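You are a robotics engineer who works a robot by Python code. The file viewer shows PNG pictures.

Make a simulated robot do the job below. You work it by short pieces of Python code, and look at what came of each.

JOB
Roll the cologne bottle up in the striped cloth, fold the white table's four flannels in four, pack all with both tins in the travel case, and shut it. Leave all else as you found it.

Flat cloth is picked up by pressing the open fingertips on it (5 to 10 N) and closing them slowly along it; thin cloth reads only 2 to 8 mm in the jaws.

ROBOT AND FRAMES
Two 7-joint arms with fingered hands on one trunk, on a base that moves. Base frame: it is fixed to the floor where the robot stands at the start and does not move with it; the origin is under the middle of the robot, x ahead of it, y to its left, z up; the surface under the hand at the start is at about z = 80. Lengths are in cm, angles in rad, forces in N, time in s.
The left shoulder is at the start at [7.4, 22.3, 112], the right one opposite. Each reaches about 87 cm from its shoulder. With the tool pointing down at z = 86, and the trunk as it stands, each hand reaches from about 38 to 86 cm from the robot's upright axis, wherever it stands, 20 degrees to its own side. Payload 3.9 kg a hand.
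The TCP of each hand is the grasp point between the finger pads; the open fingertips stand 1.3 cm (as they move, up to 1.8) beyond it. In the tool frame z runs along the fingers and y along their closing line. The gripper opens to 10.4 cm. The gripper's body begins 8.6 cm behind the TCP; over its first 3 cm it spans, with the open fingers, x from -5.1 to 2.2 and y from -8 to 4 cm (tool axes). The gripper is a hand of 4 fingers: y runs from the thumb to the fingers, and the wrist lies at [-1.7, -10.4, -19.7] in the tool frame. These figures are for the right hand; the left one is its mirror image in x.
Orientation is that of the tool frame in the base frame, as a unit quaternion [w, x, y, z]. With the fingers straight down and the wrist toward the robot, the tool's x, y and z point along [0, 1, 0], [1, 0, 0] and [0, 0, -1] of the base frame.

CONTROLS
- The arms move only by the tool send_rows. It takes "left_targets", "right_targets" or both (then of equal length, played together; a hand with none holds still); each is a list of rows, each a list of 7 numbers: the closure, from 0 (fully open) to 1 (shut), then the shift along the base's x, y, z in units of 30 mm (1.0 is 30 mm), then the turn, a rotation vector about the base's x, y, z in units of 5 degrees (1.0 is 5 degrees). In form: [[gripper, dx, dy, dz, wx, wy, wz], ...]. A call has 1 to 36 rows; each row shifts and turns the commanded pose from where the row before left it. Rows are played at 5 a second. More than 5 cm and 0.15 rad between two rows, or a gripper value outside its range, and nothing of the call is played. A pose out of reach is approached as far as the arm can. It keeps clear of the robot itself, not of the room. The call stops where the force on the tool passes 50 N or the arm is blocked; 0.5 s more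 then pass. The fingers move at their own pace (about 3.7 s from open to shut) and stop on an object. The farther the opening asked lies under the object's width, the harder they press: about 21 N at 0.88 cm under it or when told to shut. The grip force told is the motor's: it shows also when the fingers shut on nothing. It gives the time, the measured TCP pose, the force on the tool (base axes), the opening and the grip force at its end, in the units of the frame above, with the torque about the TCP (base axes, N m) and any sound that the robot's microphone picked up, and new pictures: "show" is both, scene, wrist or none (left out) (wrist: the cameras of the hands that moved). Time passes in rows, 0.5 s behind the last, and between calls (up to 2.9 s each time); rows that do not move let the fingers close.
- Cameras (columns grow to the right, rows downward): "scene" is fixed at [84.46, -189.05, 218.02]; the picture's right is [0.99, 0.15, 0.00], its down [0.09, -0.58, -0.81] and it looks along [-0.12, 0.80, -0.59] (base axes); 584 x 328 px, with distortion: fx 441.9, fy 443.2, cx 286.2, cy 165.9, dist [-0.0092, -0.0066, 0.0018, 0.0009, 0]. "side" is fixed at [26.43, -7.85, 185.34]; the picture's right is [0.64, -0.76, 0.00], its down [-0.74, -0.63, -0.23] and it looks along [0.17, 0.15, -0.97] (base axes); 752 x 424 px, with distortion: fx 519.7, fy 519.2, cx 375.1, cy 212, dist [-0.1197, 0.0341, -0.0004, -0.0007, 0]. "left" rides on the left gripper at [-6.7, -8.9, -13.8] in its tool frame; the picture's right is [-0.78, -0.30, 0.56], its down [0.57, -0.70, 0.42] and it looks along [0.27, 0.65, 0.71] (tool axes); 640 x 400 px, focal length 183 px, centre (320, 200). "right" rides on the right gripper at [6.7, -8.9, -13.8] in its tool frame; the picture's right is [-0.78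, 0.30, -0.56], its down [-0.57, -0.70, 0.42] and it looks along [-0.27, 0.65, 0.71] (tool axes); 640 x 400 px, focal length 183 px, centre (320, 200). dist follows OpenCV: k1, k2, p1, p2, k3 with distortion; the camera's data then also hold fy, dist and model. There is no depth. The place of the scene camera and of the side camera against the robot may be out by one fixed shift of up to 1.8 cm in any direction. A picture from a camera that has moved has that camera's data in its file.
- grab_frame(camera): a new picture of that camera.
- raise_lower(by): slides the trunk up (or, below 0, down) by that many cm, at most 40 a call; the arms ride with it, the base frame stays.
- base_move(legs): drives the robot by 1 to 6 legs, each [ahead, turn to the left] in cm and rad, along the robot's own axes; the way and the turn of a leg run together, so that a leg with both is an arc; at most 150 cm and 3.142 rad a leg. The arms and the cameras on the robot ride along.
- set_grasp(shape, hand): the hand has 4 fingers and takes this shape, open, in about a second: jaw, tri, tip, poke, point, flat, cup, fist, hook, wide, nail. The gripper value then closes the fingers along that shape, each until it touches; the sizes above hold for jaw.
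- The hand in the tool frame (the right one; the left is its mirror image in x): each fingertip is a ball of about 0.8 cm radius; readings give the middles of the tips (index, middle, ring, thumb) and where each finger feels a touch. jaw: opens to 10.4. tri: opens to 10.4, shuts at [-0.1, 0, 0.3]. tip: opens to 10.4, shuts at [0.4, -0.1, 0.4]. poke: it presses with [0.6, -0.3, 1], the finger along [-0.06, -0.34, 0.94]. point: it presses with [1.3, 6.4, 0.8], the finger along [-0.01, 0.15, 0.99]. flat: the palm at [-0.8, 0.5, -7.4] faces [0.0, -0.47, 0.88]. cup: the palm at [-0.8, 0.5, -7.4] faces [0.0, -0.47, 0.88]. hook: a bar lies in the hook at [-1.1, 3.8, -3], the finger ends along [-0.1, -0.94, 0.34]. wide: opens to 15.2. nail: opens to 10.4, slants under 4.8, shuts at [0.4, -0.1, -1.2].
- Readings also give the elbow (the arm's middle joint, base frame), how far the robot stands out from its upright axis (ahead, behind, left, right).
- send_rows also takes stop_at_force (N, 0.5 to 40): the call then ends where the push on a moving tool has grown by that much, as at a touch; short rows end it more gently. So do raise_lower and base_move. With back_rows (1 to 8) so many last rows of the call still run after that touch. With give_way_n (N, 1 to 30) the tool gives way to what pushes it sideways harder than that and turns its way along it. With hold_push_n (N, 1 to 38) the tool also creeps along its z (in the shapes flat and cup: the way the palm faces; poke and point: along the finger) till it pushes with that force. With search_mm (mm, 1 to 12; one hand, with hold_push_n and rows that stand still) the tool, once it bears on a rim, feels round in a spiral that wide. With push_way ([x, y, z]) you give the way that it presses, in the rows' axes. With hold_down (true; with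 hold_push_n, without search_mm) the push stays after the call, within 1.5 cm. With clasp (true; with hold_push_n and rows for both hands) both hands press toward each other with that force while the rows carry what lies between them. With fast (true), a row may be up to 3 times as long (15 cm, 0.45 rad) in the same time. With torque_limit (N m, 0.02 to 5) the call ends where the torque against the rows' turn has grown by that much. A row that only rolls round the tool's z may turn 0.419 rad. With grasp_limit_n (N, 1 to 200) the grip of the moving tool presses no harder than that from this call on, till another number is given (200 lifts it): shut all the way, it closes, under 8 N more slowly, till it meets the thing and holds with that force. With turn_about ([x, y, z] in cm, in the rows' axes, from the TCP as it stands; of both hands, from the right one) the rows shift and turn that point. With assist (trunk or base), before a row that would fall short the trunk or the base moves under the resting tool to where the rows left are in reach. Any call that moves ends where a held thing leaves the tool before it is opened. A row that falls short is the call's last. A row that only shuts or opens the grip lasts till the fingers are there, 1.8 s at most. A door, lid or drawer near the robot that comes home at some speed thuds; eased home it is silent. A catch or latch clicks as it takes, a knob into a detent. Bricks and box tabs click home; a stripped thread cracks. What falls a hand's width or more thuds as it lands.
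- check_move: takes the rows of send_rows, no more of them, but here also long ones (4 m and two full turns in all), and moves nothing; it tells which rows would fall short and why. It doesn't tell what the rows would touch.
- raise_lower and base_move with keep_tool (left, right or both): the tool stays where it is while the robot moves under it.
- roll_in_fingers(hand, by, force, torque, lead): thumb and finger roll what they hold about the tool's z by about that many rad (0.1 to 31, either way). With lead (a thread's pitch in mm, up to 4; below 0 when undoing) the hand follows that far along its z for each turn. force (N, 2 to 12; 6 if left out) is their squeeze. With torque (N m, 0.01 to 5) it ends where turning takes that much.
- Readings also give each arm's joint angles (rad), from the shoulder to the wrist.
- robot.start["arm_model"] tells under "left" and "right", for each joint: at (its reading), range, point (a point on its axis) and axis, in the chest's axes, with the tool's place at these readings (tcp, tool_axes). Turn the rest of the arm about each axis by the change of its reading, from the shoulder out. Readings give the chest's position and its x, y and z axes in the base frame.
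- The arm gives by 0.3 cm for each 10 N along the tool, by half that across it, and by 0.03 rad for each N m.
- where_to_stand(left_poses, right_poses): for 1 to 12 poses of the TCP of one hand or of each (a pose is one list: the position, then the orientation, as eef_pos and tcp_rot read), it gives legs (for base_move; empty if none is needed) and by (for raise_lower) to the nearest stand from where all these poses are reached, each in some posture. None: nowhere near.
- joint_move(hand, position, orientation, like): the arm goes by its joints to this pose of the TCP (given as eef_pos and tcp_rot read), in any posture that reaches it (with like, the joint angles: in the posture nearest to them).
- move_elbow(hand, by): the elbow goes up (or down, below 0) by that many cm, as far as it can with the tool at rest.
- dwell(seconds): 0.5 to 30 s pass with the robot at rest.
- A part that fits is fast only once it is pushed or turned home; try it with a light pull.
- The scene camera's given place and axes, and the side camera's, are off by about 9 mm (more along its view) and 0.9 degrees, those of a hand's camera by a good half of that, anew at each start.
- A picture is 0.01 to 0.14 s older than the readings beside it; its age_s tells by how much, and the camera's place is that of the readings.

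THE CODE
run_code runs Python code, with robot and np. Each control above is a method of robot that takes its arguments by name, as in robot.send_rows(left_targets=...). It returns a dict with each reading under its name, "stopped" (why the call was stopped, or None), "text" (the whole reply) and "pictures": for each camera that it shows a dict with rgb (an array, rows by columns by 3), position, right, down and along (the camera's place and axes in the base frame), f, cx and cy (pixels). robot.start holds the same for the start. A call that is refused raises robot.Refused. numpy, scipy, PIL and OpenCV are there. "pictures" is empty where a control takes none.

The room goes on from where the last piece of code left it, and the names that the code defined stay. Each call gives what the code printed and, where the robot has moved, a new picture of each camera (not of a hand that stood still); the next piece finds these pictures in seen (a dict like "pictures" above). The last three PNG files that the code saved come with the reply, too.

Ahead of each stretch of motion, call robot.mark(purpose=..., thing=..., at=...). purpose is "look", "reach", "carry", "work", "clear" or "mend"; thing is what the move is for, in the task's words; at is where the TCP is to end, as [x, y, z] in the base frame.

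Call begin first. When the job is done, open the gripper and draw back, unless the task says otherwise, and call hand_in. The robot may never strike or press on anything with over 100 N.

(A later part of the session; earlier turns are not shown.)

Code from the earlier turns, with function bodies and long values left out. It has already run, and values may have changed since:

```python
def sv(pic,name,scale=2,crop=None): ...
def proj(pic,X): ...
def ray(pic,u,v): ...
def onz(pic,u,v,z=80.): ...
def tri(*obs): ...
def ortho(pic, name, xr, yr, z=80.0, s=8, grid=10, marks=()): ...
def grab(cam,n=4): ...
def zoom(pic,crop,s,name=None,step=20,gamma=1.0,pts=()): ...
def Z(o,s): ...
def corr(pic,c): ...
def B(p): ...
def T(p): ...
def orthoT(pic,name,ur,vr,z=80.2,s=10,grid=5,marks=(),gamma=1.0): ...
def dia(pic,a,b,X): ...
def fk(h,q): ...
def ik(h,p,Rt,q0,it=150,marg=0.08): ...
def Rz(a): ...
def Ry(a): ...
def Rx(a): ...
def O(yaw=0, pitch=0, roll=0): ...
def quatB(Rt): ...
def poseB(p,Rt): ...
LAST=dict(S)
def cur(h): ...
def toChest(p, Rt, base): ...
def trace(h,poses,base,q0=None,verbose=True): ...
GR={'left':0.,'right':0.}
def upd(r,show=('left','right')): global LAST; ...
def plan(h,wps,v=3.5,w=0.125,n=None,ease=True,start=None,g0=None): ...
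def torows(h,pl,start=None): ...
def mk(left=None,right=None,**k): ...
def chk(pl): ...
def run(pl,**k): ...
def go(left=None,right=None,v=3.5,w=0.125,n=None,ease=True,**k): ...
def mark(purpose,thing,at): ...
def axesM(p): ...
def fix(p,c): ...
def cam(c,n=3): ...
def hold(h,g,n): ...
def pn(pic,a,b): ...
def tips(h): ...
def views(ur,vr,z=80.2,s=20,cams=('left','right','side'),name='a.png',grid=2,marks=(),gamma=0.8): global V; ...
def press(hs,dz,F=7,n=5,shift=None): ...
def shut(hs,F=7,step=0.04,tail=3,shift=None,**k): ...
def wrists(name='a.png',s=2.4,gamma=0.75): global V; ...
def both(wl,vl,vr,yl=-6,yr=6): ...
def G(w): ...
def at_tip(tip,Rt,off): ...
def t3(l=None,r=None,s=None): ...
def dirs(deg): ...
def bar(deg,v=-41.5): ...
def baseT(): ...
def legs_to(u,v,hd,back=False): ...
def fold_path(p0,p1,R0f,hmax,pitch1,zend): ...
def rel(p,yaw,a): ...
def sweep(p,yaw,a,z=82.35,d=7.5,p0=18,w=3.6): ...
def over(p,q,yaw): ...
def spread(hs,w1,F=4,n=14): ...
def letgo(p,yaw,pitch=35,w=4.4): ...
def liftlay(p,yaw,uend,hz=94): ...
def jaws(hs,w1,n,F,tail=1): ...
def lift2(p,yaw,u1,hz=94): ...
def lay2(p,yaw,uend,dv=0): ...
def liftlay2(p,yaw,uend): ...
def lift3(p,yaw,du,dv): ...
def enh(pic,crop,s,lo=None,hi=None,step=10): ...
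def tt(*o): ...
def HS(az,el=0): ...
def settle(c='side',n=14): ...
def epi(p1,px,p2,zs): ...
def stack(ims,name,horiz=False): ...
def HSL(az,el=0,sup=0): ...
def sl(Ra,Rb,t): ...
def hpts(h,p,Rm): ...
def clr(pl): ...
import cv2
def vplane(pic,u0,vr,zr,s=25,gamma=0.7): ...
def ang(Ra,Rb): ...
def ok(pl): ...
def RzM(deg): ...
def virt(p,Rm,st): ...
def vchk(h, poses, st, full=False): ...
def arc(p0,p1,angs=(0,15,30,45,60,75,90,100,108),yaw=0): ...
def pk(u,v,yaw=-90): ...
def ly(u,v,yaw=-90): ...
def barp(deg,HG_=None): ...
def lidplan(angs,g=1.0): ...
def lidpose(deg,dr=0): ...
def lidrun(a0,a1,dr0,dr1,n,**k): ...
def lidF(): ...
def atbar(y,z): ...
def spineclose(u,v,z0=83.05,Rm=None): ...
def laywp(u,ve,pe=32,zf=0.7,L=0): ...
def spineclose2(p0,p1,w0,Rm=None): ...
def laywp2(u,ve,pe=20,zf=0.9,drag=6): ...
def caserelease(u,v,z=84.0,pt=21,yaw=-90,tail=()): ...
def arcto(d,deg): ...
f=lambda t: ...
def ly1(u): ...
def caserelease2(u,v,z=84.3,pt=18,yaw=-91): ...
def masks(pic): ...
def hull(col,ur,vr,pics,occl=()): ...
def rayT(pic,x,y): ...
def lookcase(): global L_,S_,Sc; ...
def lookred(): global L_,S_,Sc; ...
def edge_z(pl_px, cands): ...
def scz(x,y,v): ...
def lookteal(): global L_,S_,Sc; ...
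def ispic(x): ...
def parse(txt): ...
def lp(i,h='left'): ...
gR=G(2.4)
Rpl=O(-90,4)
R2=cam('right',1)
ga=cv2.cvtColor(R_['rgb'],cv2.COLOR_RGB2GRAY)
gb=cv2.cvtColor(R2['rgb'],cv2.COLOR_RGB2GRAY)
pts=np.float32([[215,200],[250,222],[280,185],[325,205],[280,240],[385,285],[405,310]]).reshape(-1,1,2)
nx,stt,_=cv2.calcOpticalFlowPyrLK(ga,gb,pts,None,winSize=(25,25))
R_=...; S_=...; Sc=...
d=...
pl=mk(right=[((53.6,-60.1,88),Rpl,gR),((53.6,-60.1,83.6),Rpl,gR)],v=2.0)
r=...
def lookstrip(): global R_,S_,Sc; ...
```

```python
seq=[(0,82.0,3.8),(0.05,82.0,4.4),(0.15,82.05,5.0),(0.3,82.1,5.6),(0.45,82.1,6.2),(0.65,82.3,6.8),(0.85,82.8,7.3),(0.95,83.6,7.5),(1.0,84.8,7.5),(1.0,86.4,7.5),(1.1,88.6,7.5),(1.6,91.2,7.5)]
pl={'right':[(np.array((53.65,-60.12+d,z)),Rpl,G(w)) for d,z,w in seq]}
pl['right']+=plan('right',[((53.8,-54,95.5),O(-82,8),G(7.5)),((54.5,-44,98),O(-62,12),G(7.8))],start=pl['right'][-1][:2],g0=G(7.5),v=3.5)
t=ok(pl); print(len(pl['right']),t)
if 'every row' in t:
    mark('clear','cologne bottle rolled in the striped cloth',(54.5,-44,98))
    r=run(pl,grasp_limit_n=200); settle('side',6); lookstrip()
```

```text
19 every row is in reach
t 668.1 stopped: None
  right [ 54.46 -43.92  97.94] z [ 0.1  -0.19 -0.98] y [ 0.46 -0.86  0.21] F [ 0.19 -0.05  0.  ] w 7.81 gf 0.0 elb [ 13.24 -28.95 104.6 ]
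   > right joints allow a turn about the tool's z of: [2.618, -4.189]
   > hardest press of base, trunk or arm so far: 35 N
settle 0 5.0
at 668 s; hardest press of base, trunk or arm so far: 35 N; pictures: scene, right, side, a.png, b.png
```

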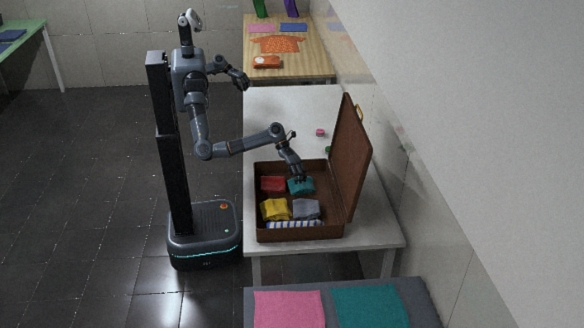

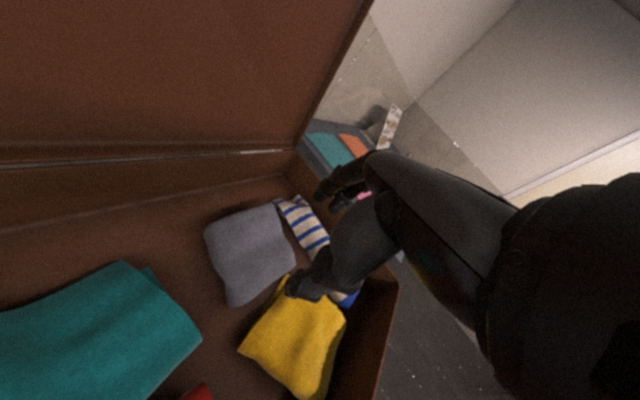

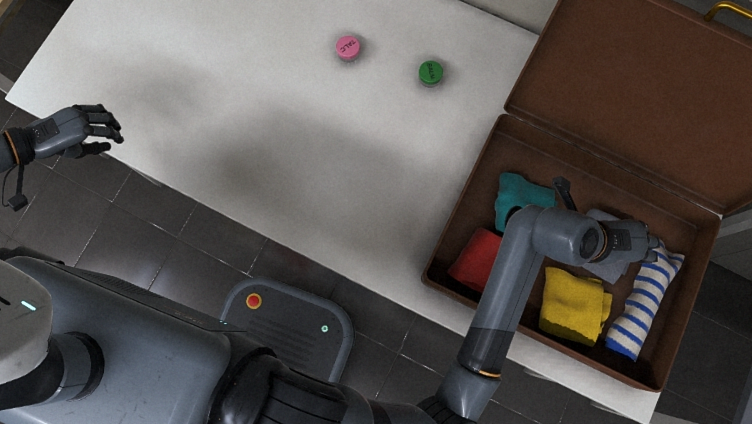

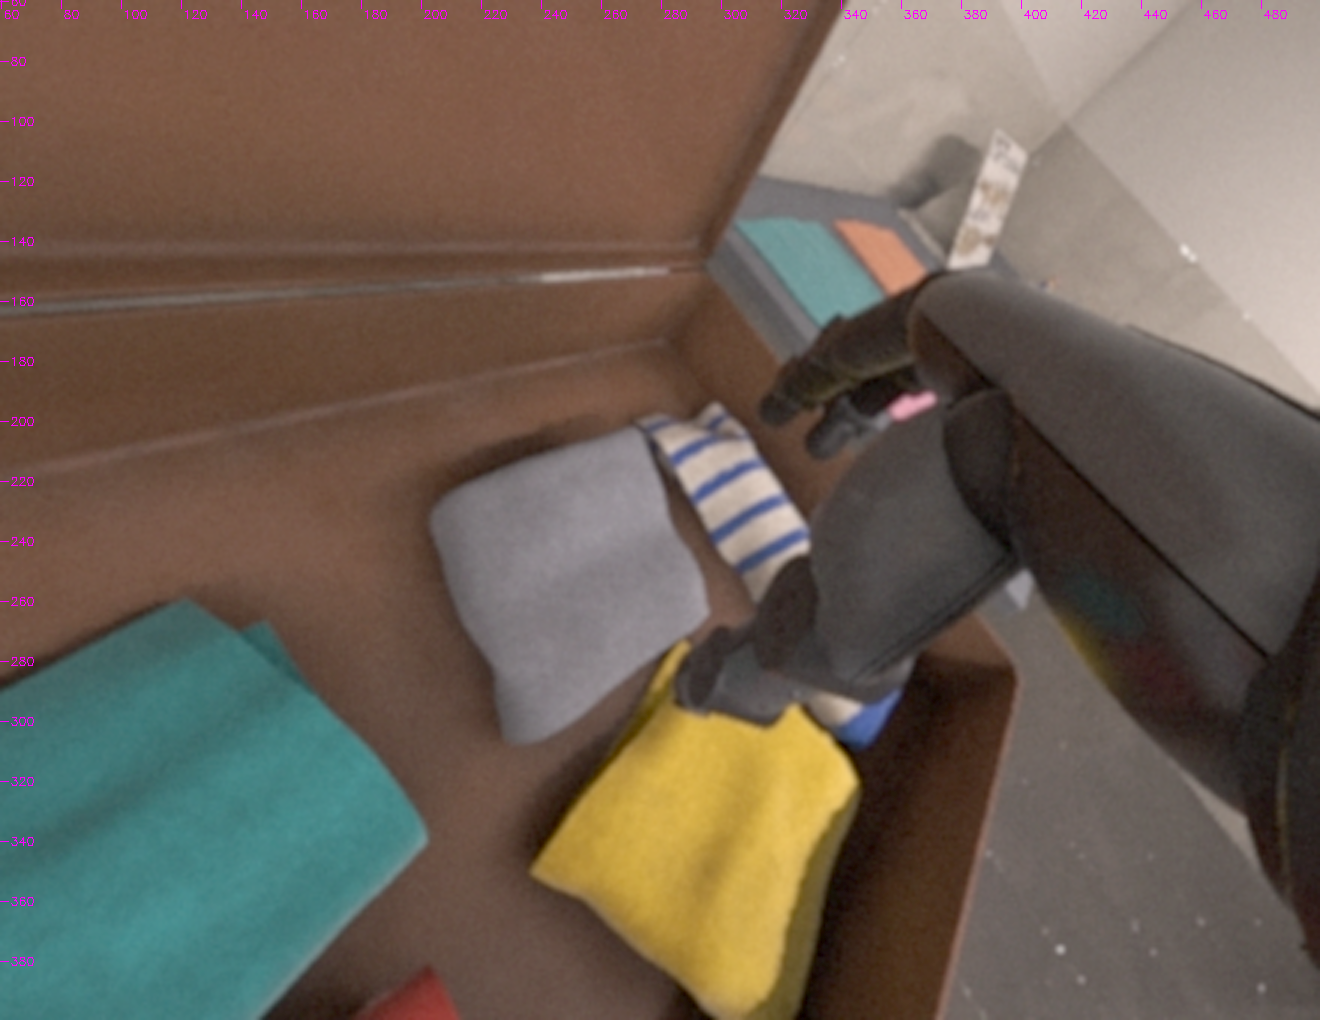

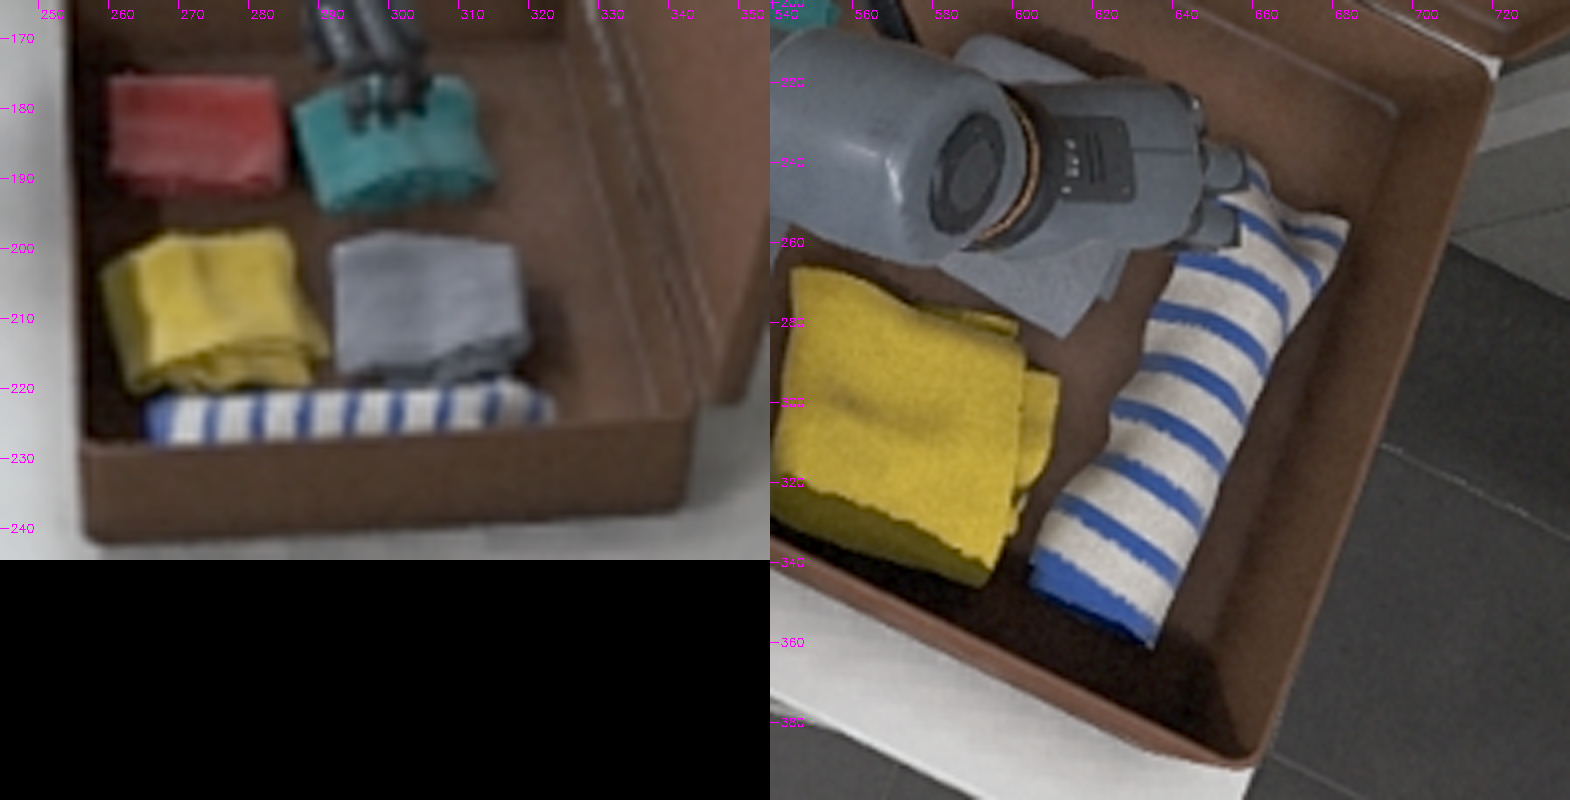

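```python
mark('reach','green tin',(77.9,0.7,81.9))
r=upd(robot.set_grasp(shape='tri',hand='right'),('right',)); GR['right']=0.0
print(LAST['right_fingertips'])
Rt_=O(0,7)
pl=mk(right=[((57,-25,100),O(-30,12),G(9.5)),((65,-5,97),O(-6,10),G(8.6)),((75.5,0.5,91),Rt_,G(8.0)),((77.6,0.7,87.5),Rt_,G(8.0))],v=3.8)
t=ok({'right':pl['right']+plan('right',[((77.9,0.7,81.9),Rt_,G(8))],start=pl['right'][-1][:2],g0=G(8))}); print(len(pl['right']),t)
if 'every row' in t:
    r=run(pl); print(tips('right'))
    R_=cam('right',3); S_=cam('side',3)
    zoom(R_,(160,100,440,360),4,'a.png',20,0.8)
    stack([orthoT(R_,None,(68,88),(-10,26),83.1,26,2,(),0.8)],'b.png')
```

```text
t 669.0 stopped: None
  right [ 54.45 -43.97  97.98] z [ 0.1  -0.18 -0.98] y [ 0.45 -0.87  0.21] F [ 0.15 -0.24  0.2 ] w 10.37 gf 0.1 elb [ 13.24 -28.95 104.6 ]
   > hardest press of base, trunk or arm so far: 35 N
[[1.18, 5.87, 0.24], [-1.12, 5.91, 0.34], [-2.99, -0.68, -4.94], [-0.06, -6.06, 0.04]]
19 every row is in reach
t 673.4 stopped: None
  right [77.53  0.7  87.47] z [ 0.12 -0.   -0.99] y [0.99 0.   0.12] F [ 0.02  0.1  -0.1 ] w 8.03 gf 0.0 elb [ 32.34 -13.56 107.12]
   > right joints allow a turn about the tool's z of: [1.047, -1.047]
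   > hardest press of base, trunk or arm so far: 35 N
[[82.29  1.78 87.67]
 [82.4  -0.36 87.7 ]
 [76.11 -2.31 92.75]
 [72.66  0.62 86.56]]
at 673 s; hardest press of base, trunk or arm so far: 35 N; pictures: scene, right, side, a.png, b.png
```

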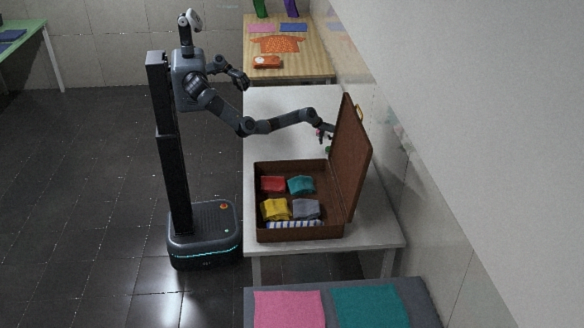

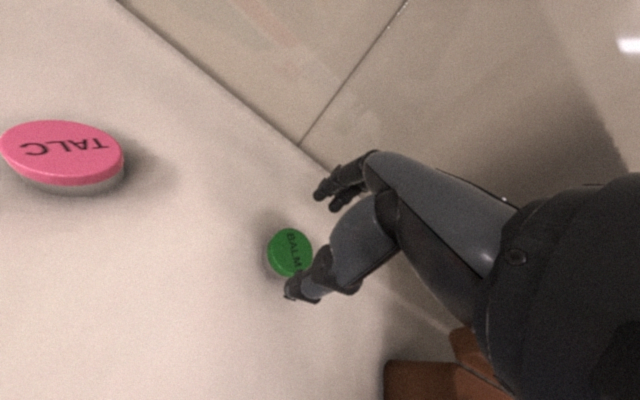

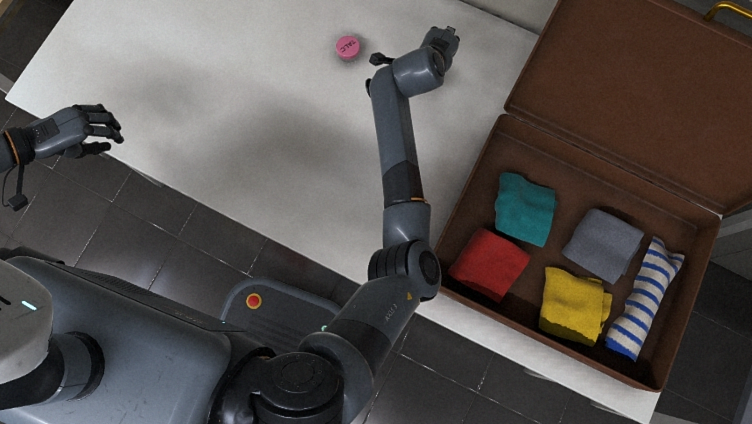

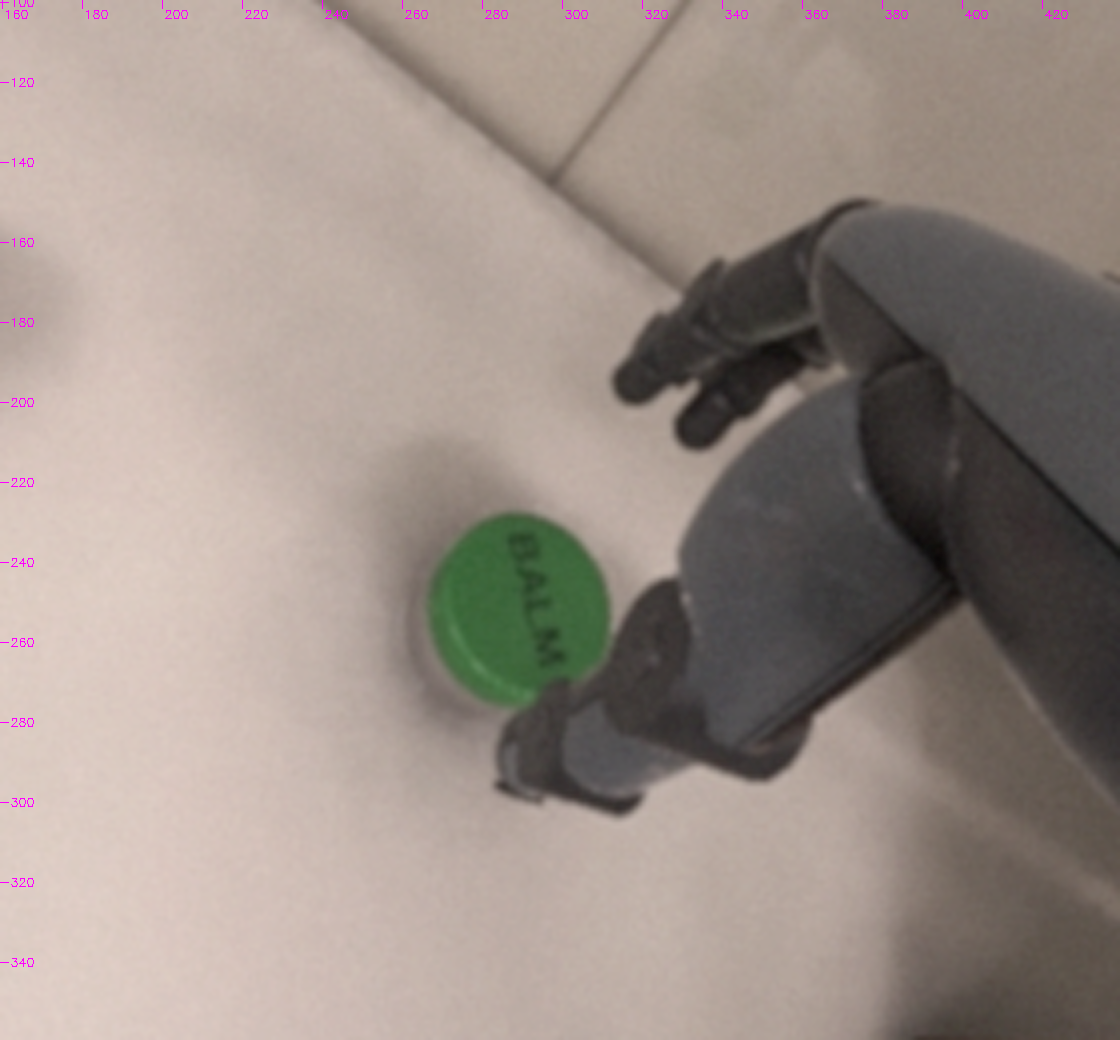

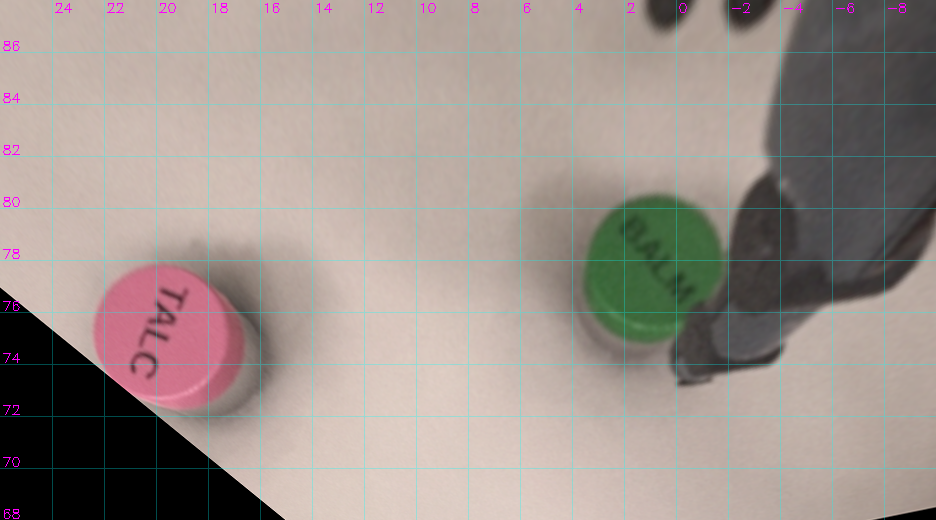

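```python
pg=np.array((77.8,0.75,82.0))
pl=mk(right=[((77.8,0.75,84.5),Rt_,G(7.8)),(pg,Rt_,G(7.0))],v=1.8)
pl['right']+=[(pg,Rt_,G(w)) for w in (6.4,5.8,5.2,4.6,4.2,4.2,4.2)]
r=run(pl,grasp_limit_n=12); print(tips('right'))
R_=cam('right',2); zoom(R_,(200,120,440,330),4,'a.png',20,0.8)
```

```text
t 677.8 stopped: None
  right [77.91  0.76 82.02] z [ 0.12 -0.   -0.99] y [0.99 0.   0.12] F [ 0.37 -0.19  0.1 ] w 4.54 gf 8.8 elb [ 32.58 -11.26 107.  ]
   > left_mean force: [-0.06, -0.11, 0.11]
   > right_mean force: [0.26, -0.18, -0.06]
   > right_touch: [[0.79, 2.57, 0.46], [-0.95, 2.67, 0.38], -, [-0.07, -2.51, 0.29]]
   > right joints allow a turn about the tool's z of: [0.698, -0.698]
   > hardest press of base, trunk or arm so far: 35 N
[[81.07  1.77 82.01]
 [81.1  -0.39 82.05]
 [76.53 -2.23 88.2 ]
 [74.89  0.71 81.43]]
at 678 s; hardest press of base, trunk or arm so far: 35 N; pictures: scene, right, side, a.png
```

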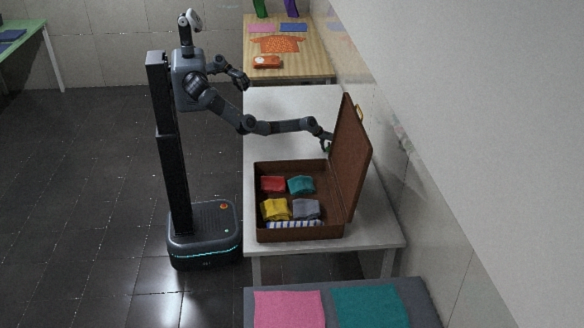

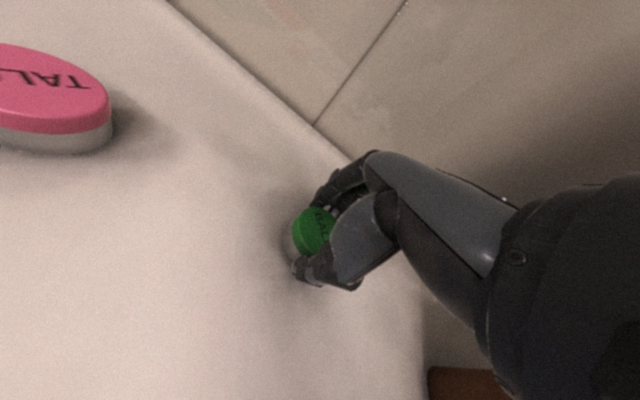

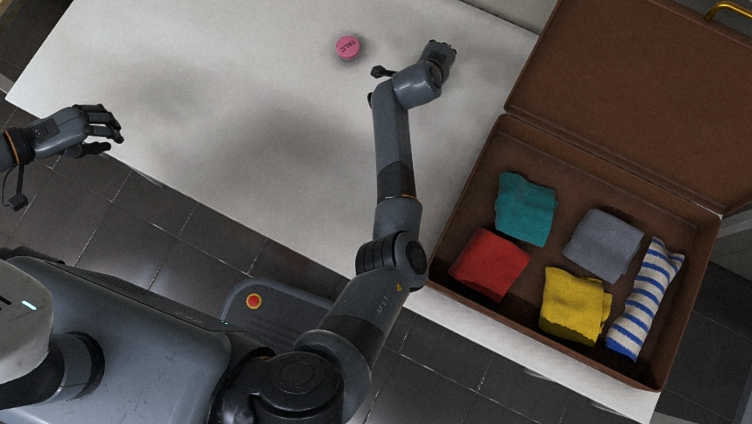

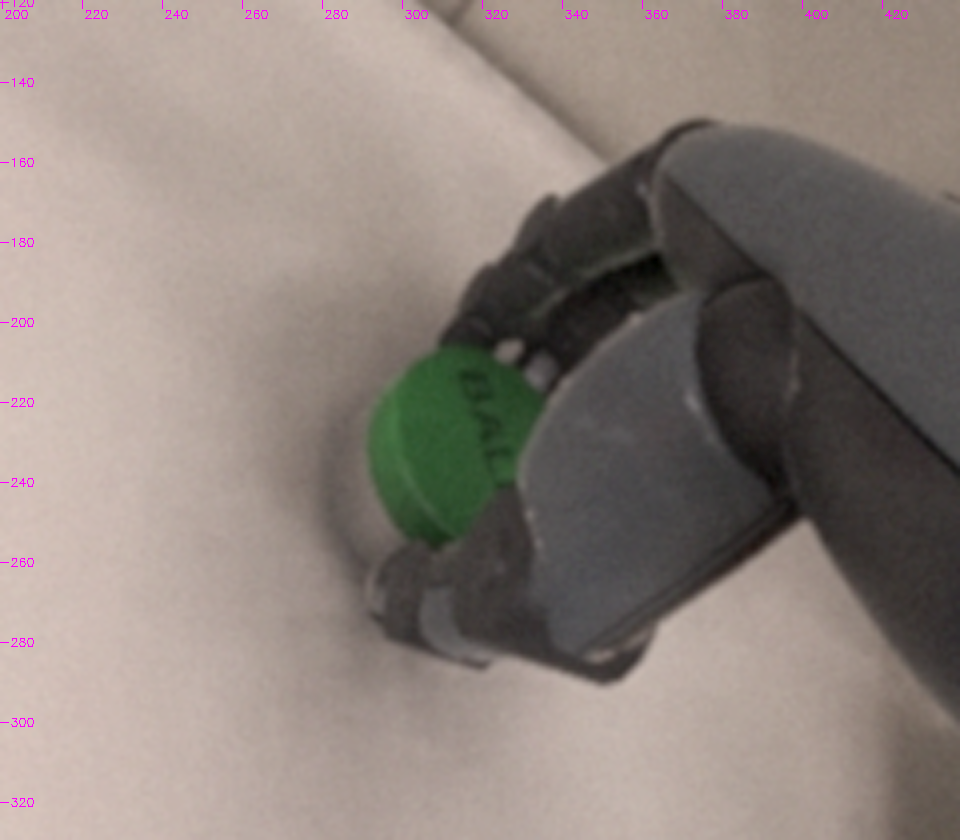

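```python
gT=G(4.0)
pl=mk(right=[((77.4,0.6,85),Rt_,gT),((71,-2,91.5),Rt_,gT),((57,-17,94.5),O(-2,7),gT),((45,-34.5,92),O(0,7),gT),((43.3,-37.1,86.5),O(0,7),gT)],v=3.4)
t=ok({'right':pl['right']+plan('right',[((43.3,-37.1,82.3),Rt_,gT)],start=pl['right'][-1][:2],g0=gT)}); print(len(pl['right']),t)
_=trace('right',[(p_,R__) for p_,R__,_ in pl['right'][::6]+pl['right'][-1:]]+[((43.3,-37.1,82.5),Rt_)],baseT())
if 'every row' in t:
    mark('carry','green tin',(43.3,-37.1,82.6))
    r=run(pl); print(tips('right'))
    R_=cam('right',2); S_=cam('side',2); Sc=cam('scene',2)
    zoom(R_,(120,80,480,400),3.4,'a.png',20,0.65)
    stack([orthoT(R_,None,(32,56),(-50,-24),82,30,2,(),0.6),zoom(Sc,(245,150,335,230),8,None,10,0.7)],'b.png',True)
```

```text
22 every row is in reach
right [77.76  0.72 83.38] e0.000 [ 0.71  0.3  -0.59  0.9   0.12 -0.77  0.8 ] elb [ 32.35 -11.94 106.85] wr [ 64.98  -0.96 101.6 ]
right [66.83 -5.28 92.91] e0.000 [ 0.32  0.52 -0.4   1.75  0.14 -1.2   0.7 ] elb [ 23.4  -21.16 102.85] wr [ 54.05  -6.83 111.15]
right [ 55.02 -19.59  94.45] e0.000 [-0.2   0.68 -0.02  2.17  0.34 -1.16  0.51] elb [  9.26 -28.28 103.73] wr [ 42.21 -20.9  112.69]
right [ 45.13 -34.3   92.09] e0.000 [-0.58  0.63  0.42  2.18  0.78 -0.97  0.02] elb [ -1.74 -28.37 106.75] wr [ 32.36 -35.98 110.33]
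right [ 43.3 -37.1  86.5] e0.000 [-0.6   0.57  0.41  2.04  0.83 -0.86 -0.15] elb [ -2.54 -26.97 105.97] wr [ 30.54 -38.79 104.74]
right [ 43.3 -37.1  82.5] e0.000 [-0.57  0.54  0.35  1.94  0.81 -0.77 -0.19] elb [ -2.02 -26.3  105.16] wr [ 30.53 -38.79 100.74]
t 682.6 stopped: None
  right [ 43.21 -37.13  86.45] z [ 0.12  0.   -0.99] y [ 0.99 -0.01  0.12] F [ 0.1  -0.02 -0.6 ] w 4.48 gf 11.2 elb [ -3.07 -32.68 112.91]
   > right_touch: [[0.73, 2.65, 0.33], [-0.93, 2.6, 0.44], -, [-0.13, -2.51, 0.28]]
   > right joints allow a turn about the tool's z of: [4.189, -3.316]
   > hardest press of base, trunk or arm so far: 35 N
[[ 46.39 -36.15  86.42]
 [ 46.23 -38.24  86.44]
 [ 42.07 -40.15  92.76]
 [ 40.19 -37.13  85.89]]
at 683 s; hardest press of base, trunk or arm so far: 35 N; pictures: scene, right, side, a.png, b.png
```

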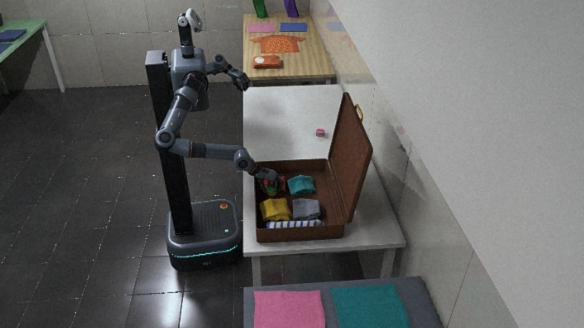

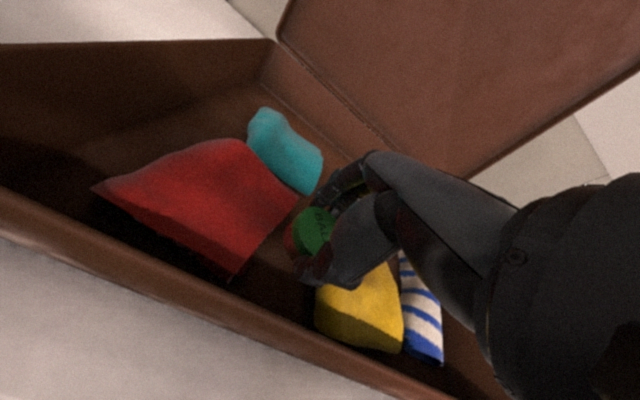

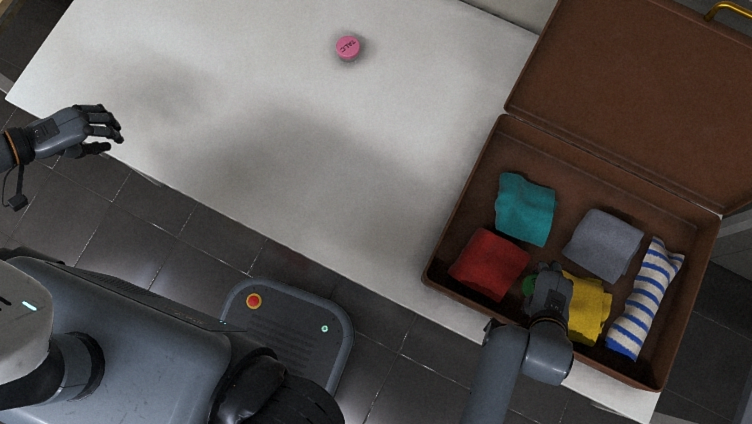

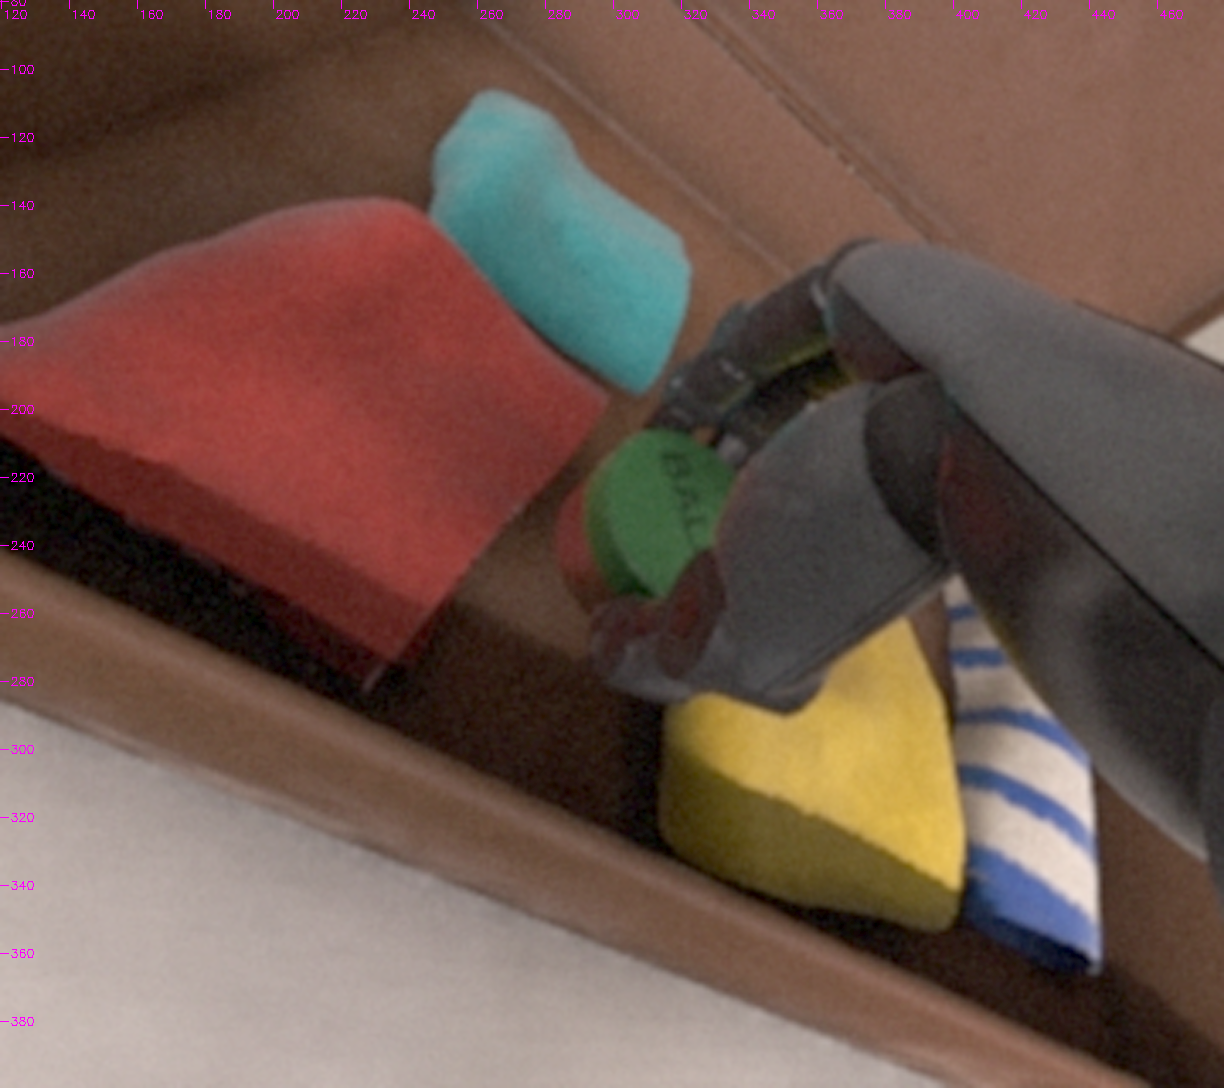

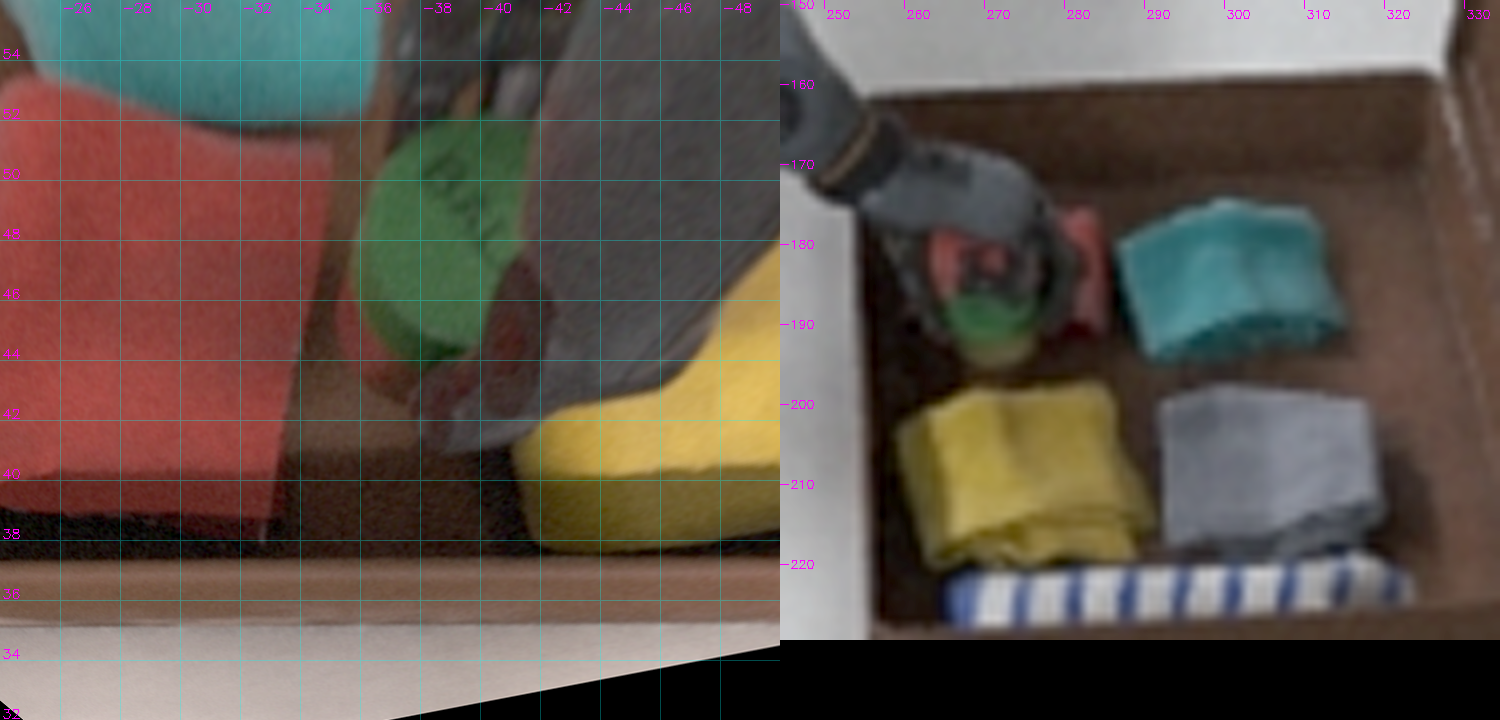

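```python
mark('carry','green tin',(43.3,-37.15,82.6))
r=run({'right':[(np.array((43.3,-37.15,z)),Rt_,gT) for z in (85.6,84.7,83.9,83.3,82.9,82.6,82.3,82.0)]},stop_at_force=3)
p1=cur('right')[0]; print(p1)
if r['stopped'] and p1[2]<83.1:
    seq=[(0,0,4.8),(0,0,5.4),(0.1,0.05,6.0),(0.2,0.4,6.4),(0.25,1.4,6.5),(0.3,3.2,6.5),(0.5,5.8,6.6)]
    pl={'right':[(p1+[du,0,dz],Rt_,G(w)) for du,dz,w in seq]}
    Rk=O(20,10)
    pl['right']+=plan('right',[((47,-31,94),O(2,8),G(7)),((60,-6,96),O(12,10),G(7.6)),((72.5,17,91.5),Rk,G(8)),((75,19.7,87.3),Rk,G(8))],start=pl['right'][-1][:2],g0=G(6.6),v=3.8)
    t=vchk('right',[(p_,R__) for p_,R__,_ in pl['right'][::2]]+[((75.1,19.75,82.1),Rk)],baseT()); print(len(pl['right']),t)
```

```text
t 685.3 stopped: stopped in row 8 (right hand): the force on the tool changed by as much as was asked; the commanded pose now lies on the row's line, as far along as the tool got
  right [ 43.36 -37.08  82.52] z [ 0.13  0.01 -0.99] y [0.99 0.01 0.13] F [0.32 0.03 0.7 ] w 4.51 gf 11.9 elb [ -2.19 -32.07 111.32]
   > right_touch: [[0.69, 2.6, 0.37], [-0.86, 2.57, 0.37], -, [-0.03, -2.55, 0.28]]
   > right joints allow a turn about the tool's z of: [4.189, -0.175]
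   > hardest press of base, trunk or arm so far: 35 N
   > stopped in row 8 (right hand): the force on the tool changed by as much as was asked; the commanded pose now lies on the row's line, as far along as the tool got
[ 43.36 -37.08  82.52]
29 every row is in reach
at 685 s; hardest press of base, trunk or arm so far: 35 N; pictures: scene, right, side
```

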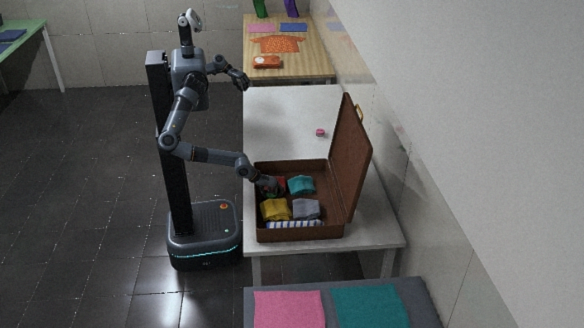

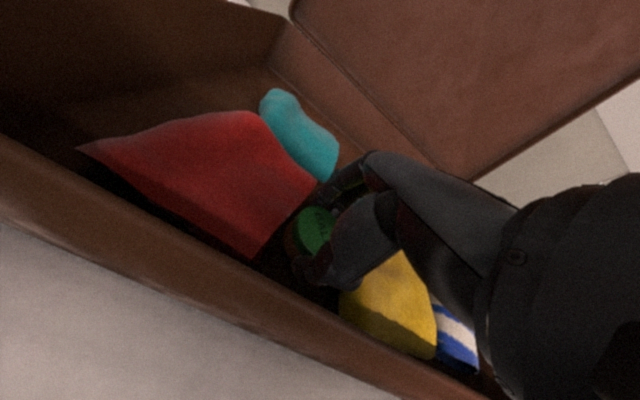

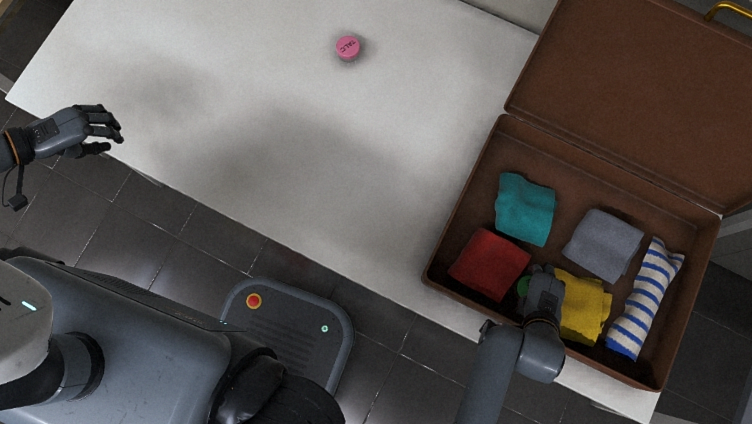

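```python
rows=pl['right']
mark('clear','green tin',rows[6][0])
r=run({'right':rows[:7]})
if not r['stopped']:
    mark('reach','pink tin',(75.1,19.75,82.1))
    pl2=mk(right=[((47,-31,94),O(2,8),G(7)),((60,-6,96),O(12,10),G(7.6)),((72.5,17,91.5),Rk,G(8)),((75,19.7,87.3),Rk,G(8))],v=3.8)
    r=run(pl2); print(tips('right'))
    R_=cam('right',3); S_=cam('side',3)
    stack([orthoT(R_,None,(66,86),(10,30),83.1,30,2,(),0.8),orthoT(S_,None,(34,76),(-68,-14),82,16,2,(),0.7)],'b.png',True)
```

```text
t 687.5 stopped: None
  right [ 43.88 -37.07  88.34] z [ 0.12 -0.01 -0.99] y [ 0.99 -0.    0.12] F [-0.17  0.14 -0.3 ] w 6.53 gf 0.0 elb [ -2.92 -33.02 113.28]
   > right joints allow a turn about the tool's z of: [4.189, -3.491]
   > hardest press of base, trunk or arm so far: 35 N
t 692.4 stopped: None
  right [74.98 19.67 87.31] z [ 0.16  0.06 -0.99] y [0.93 0.34 0.17] F [ 0.17 -0.14  0.  ] w 8.0 gf 0.0 elb [ 33.72  -5.57 108.61]
   > right joints allow a turn about the tool's z of: [0.873, -0.698]
   > hardest press of base, trunk or arm so far: 35 N
[[79.02 22.31 87.65]
 [79.75 20.27 87.71]
 [74.5  16.22 92.52]
 [70.56 18.01 86.15]]
at 692 s; hardest press of base, trunk or arm so far: 35 N; pictures: scene, right, side, b.png
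```

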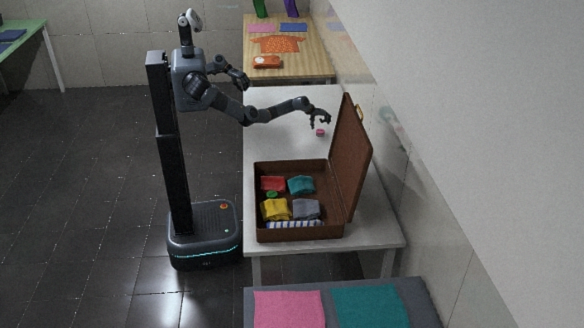

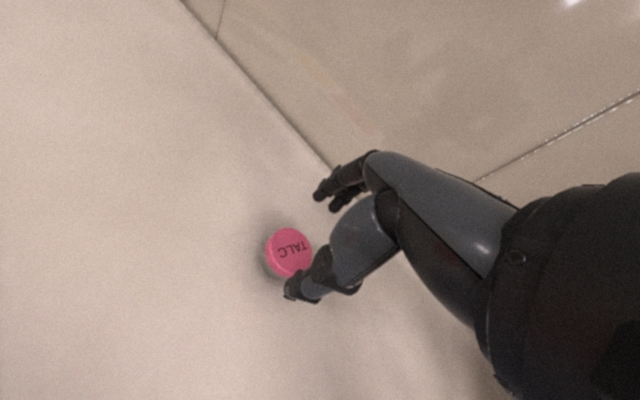

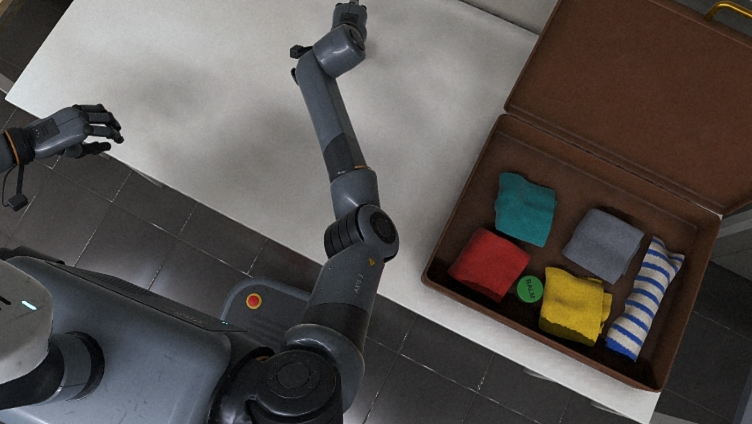

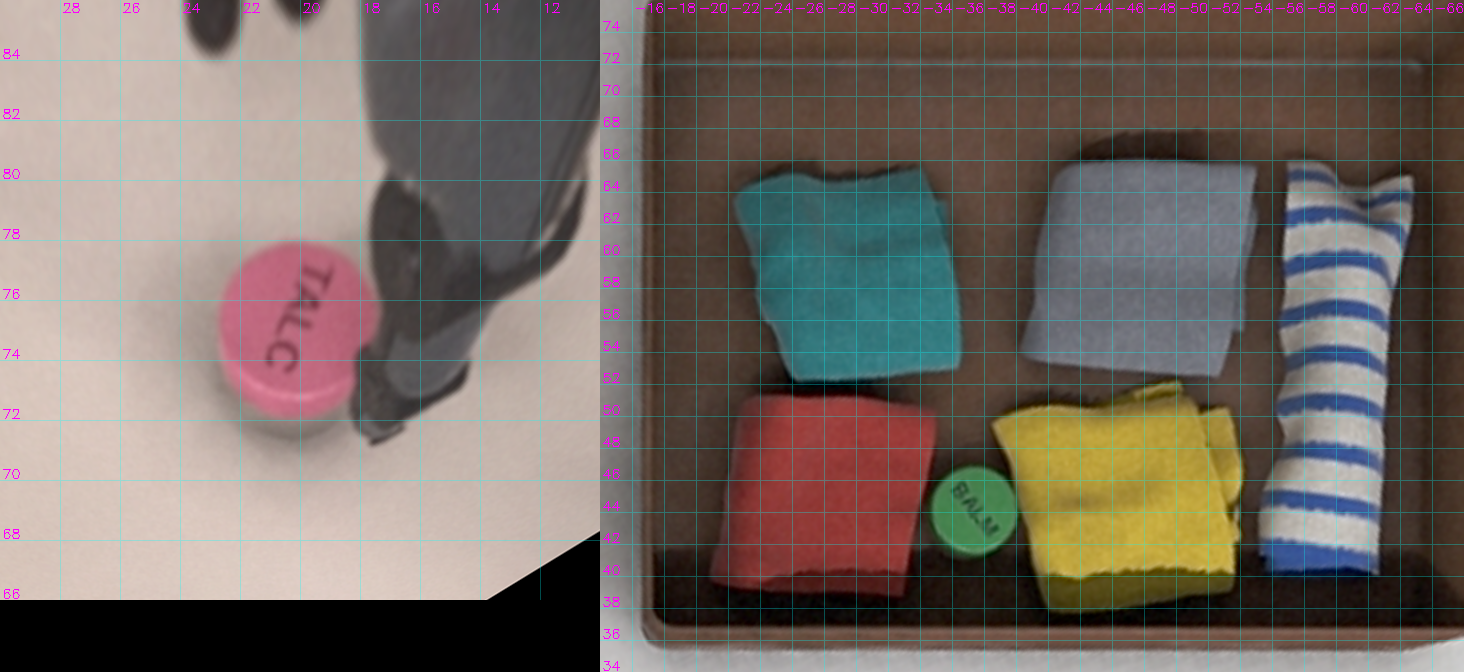

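```python
pg=np.array((75.25,19.95,82.1))
pl=mk(right=[((75.25,19.95,84.5),Rk,G(7.8)),(pg,Rk,G(7.0))],v=1.8)
pl['right']+=[(pg,Rk,G(w)) for w in (6.4,5.8,5.2,4.6,4.0,4.0,4.0)]
t=ok(pl); print(t)
if 'every row' in t:
    r=run(pl,grasp_limit_n=12); print(tips('right'))
    R_=cam('right',2); zoom(R_,(200,120,440,330),4,'a.png',20,0.8)
```

```text
every row is in reach
t 696.2 stopped: None
  right [75.2  19.97 82.06] z [ 0.17  0.06 -0.98] y [0.93 0.33 0.18] F [ 0.29 -0.07  0.3 ] w 4.61 gf 11.7 elb [ 33.43  -2.1  109.42]
   > left_mean force: [-0.05, -0.05, 0.16]
   > right_mean force: [0.3, -0.04, 0.22]
   > right_touch: [[0.77, 2.55, 0.31], [-1.01, 2.57, 0.23], -, [0.03, -2.52, 0.22]]
   > right joints allow a turn about the tool's z of: [0.524, -0.349]
   > hardest press of base, trunk or arm so far: 35 N
[[77.84 21.92 82.19]
 [78.6  19.97 82.27]
 [74.58 16.55 87.96]
 [72.37 18.91 81.18]]
at 696 s; hardest press of base, trunk or arm so far: 35 N; pictures: scene, right, side, a.png
```

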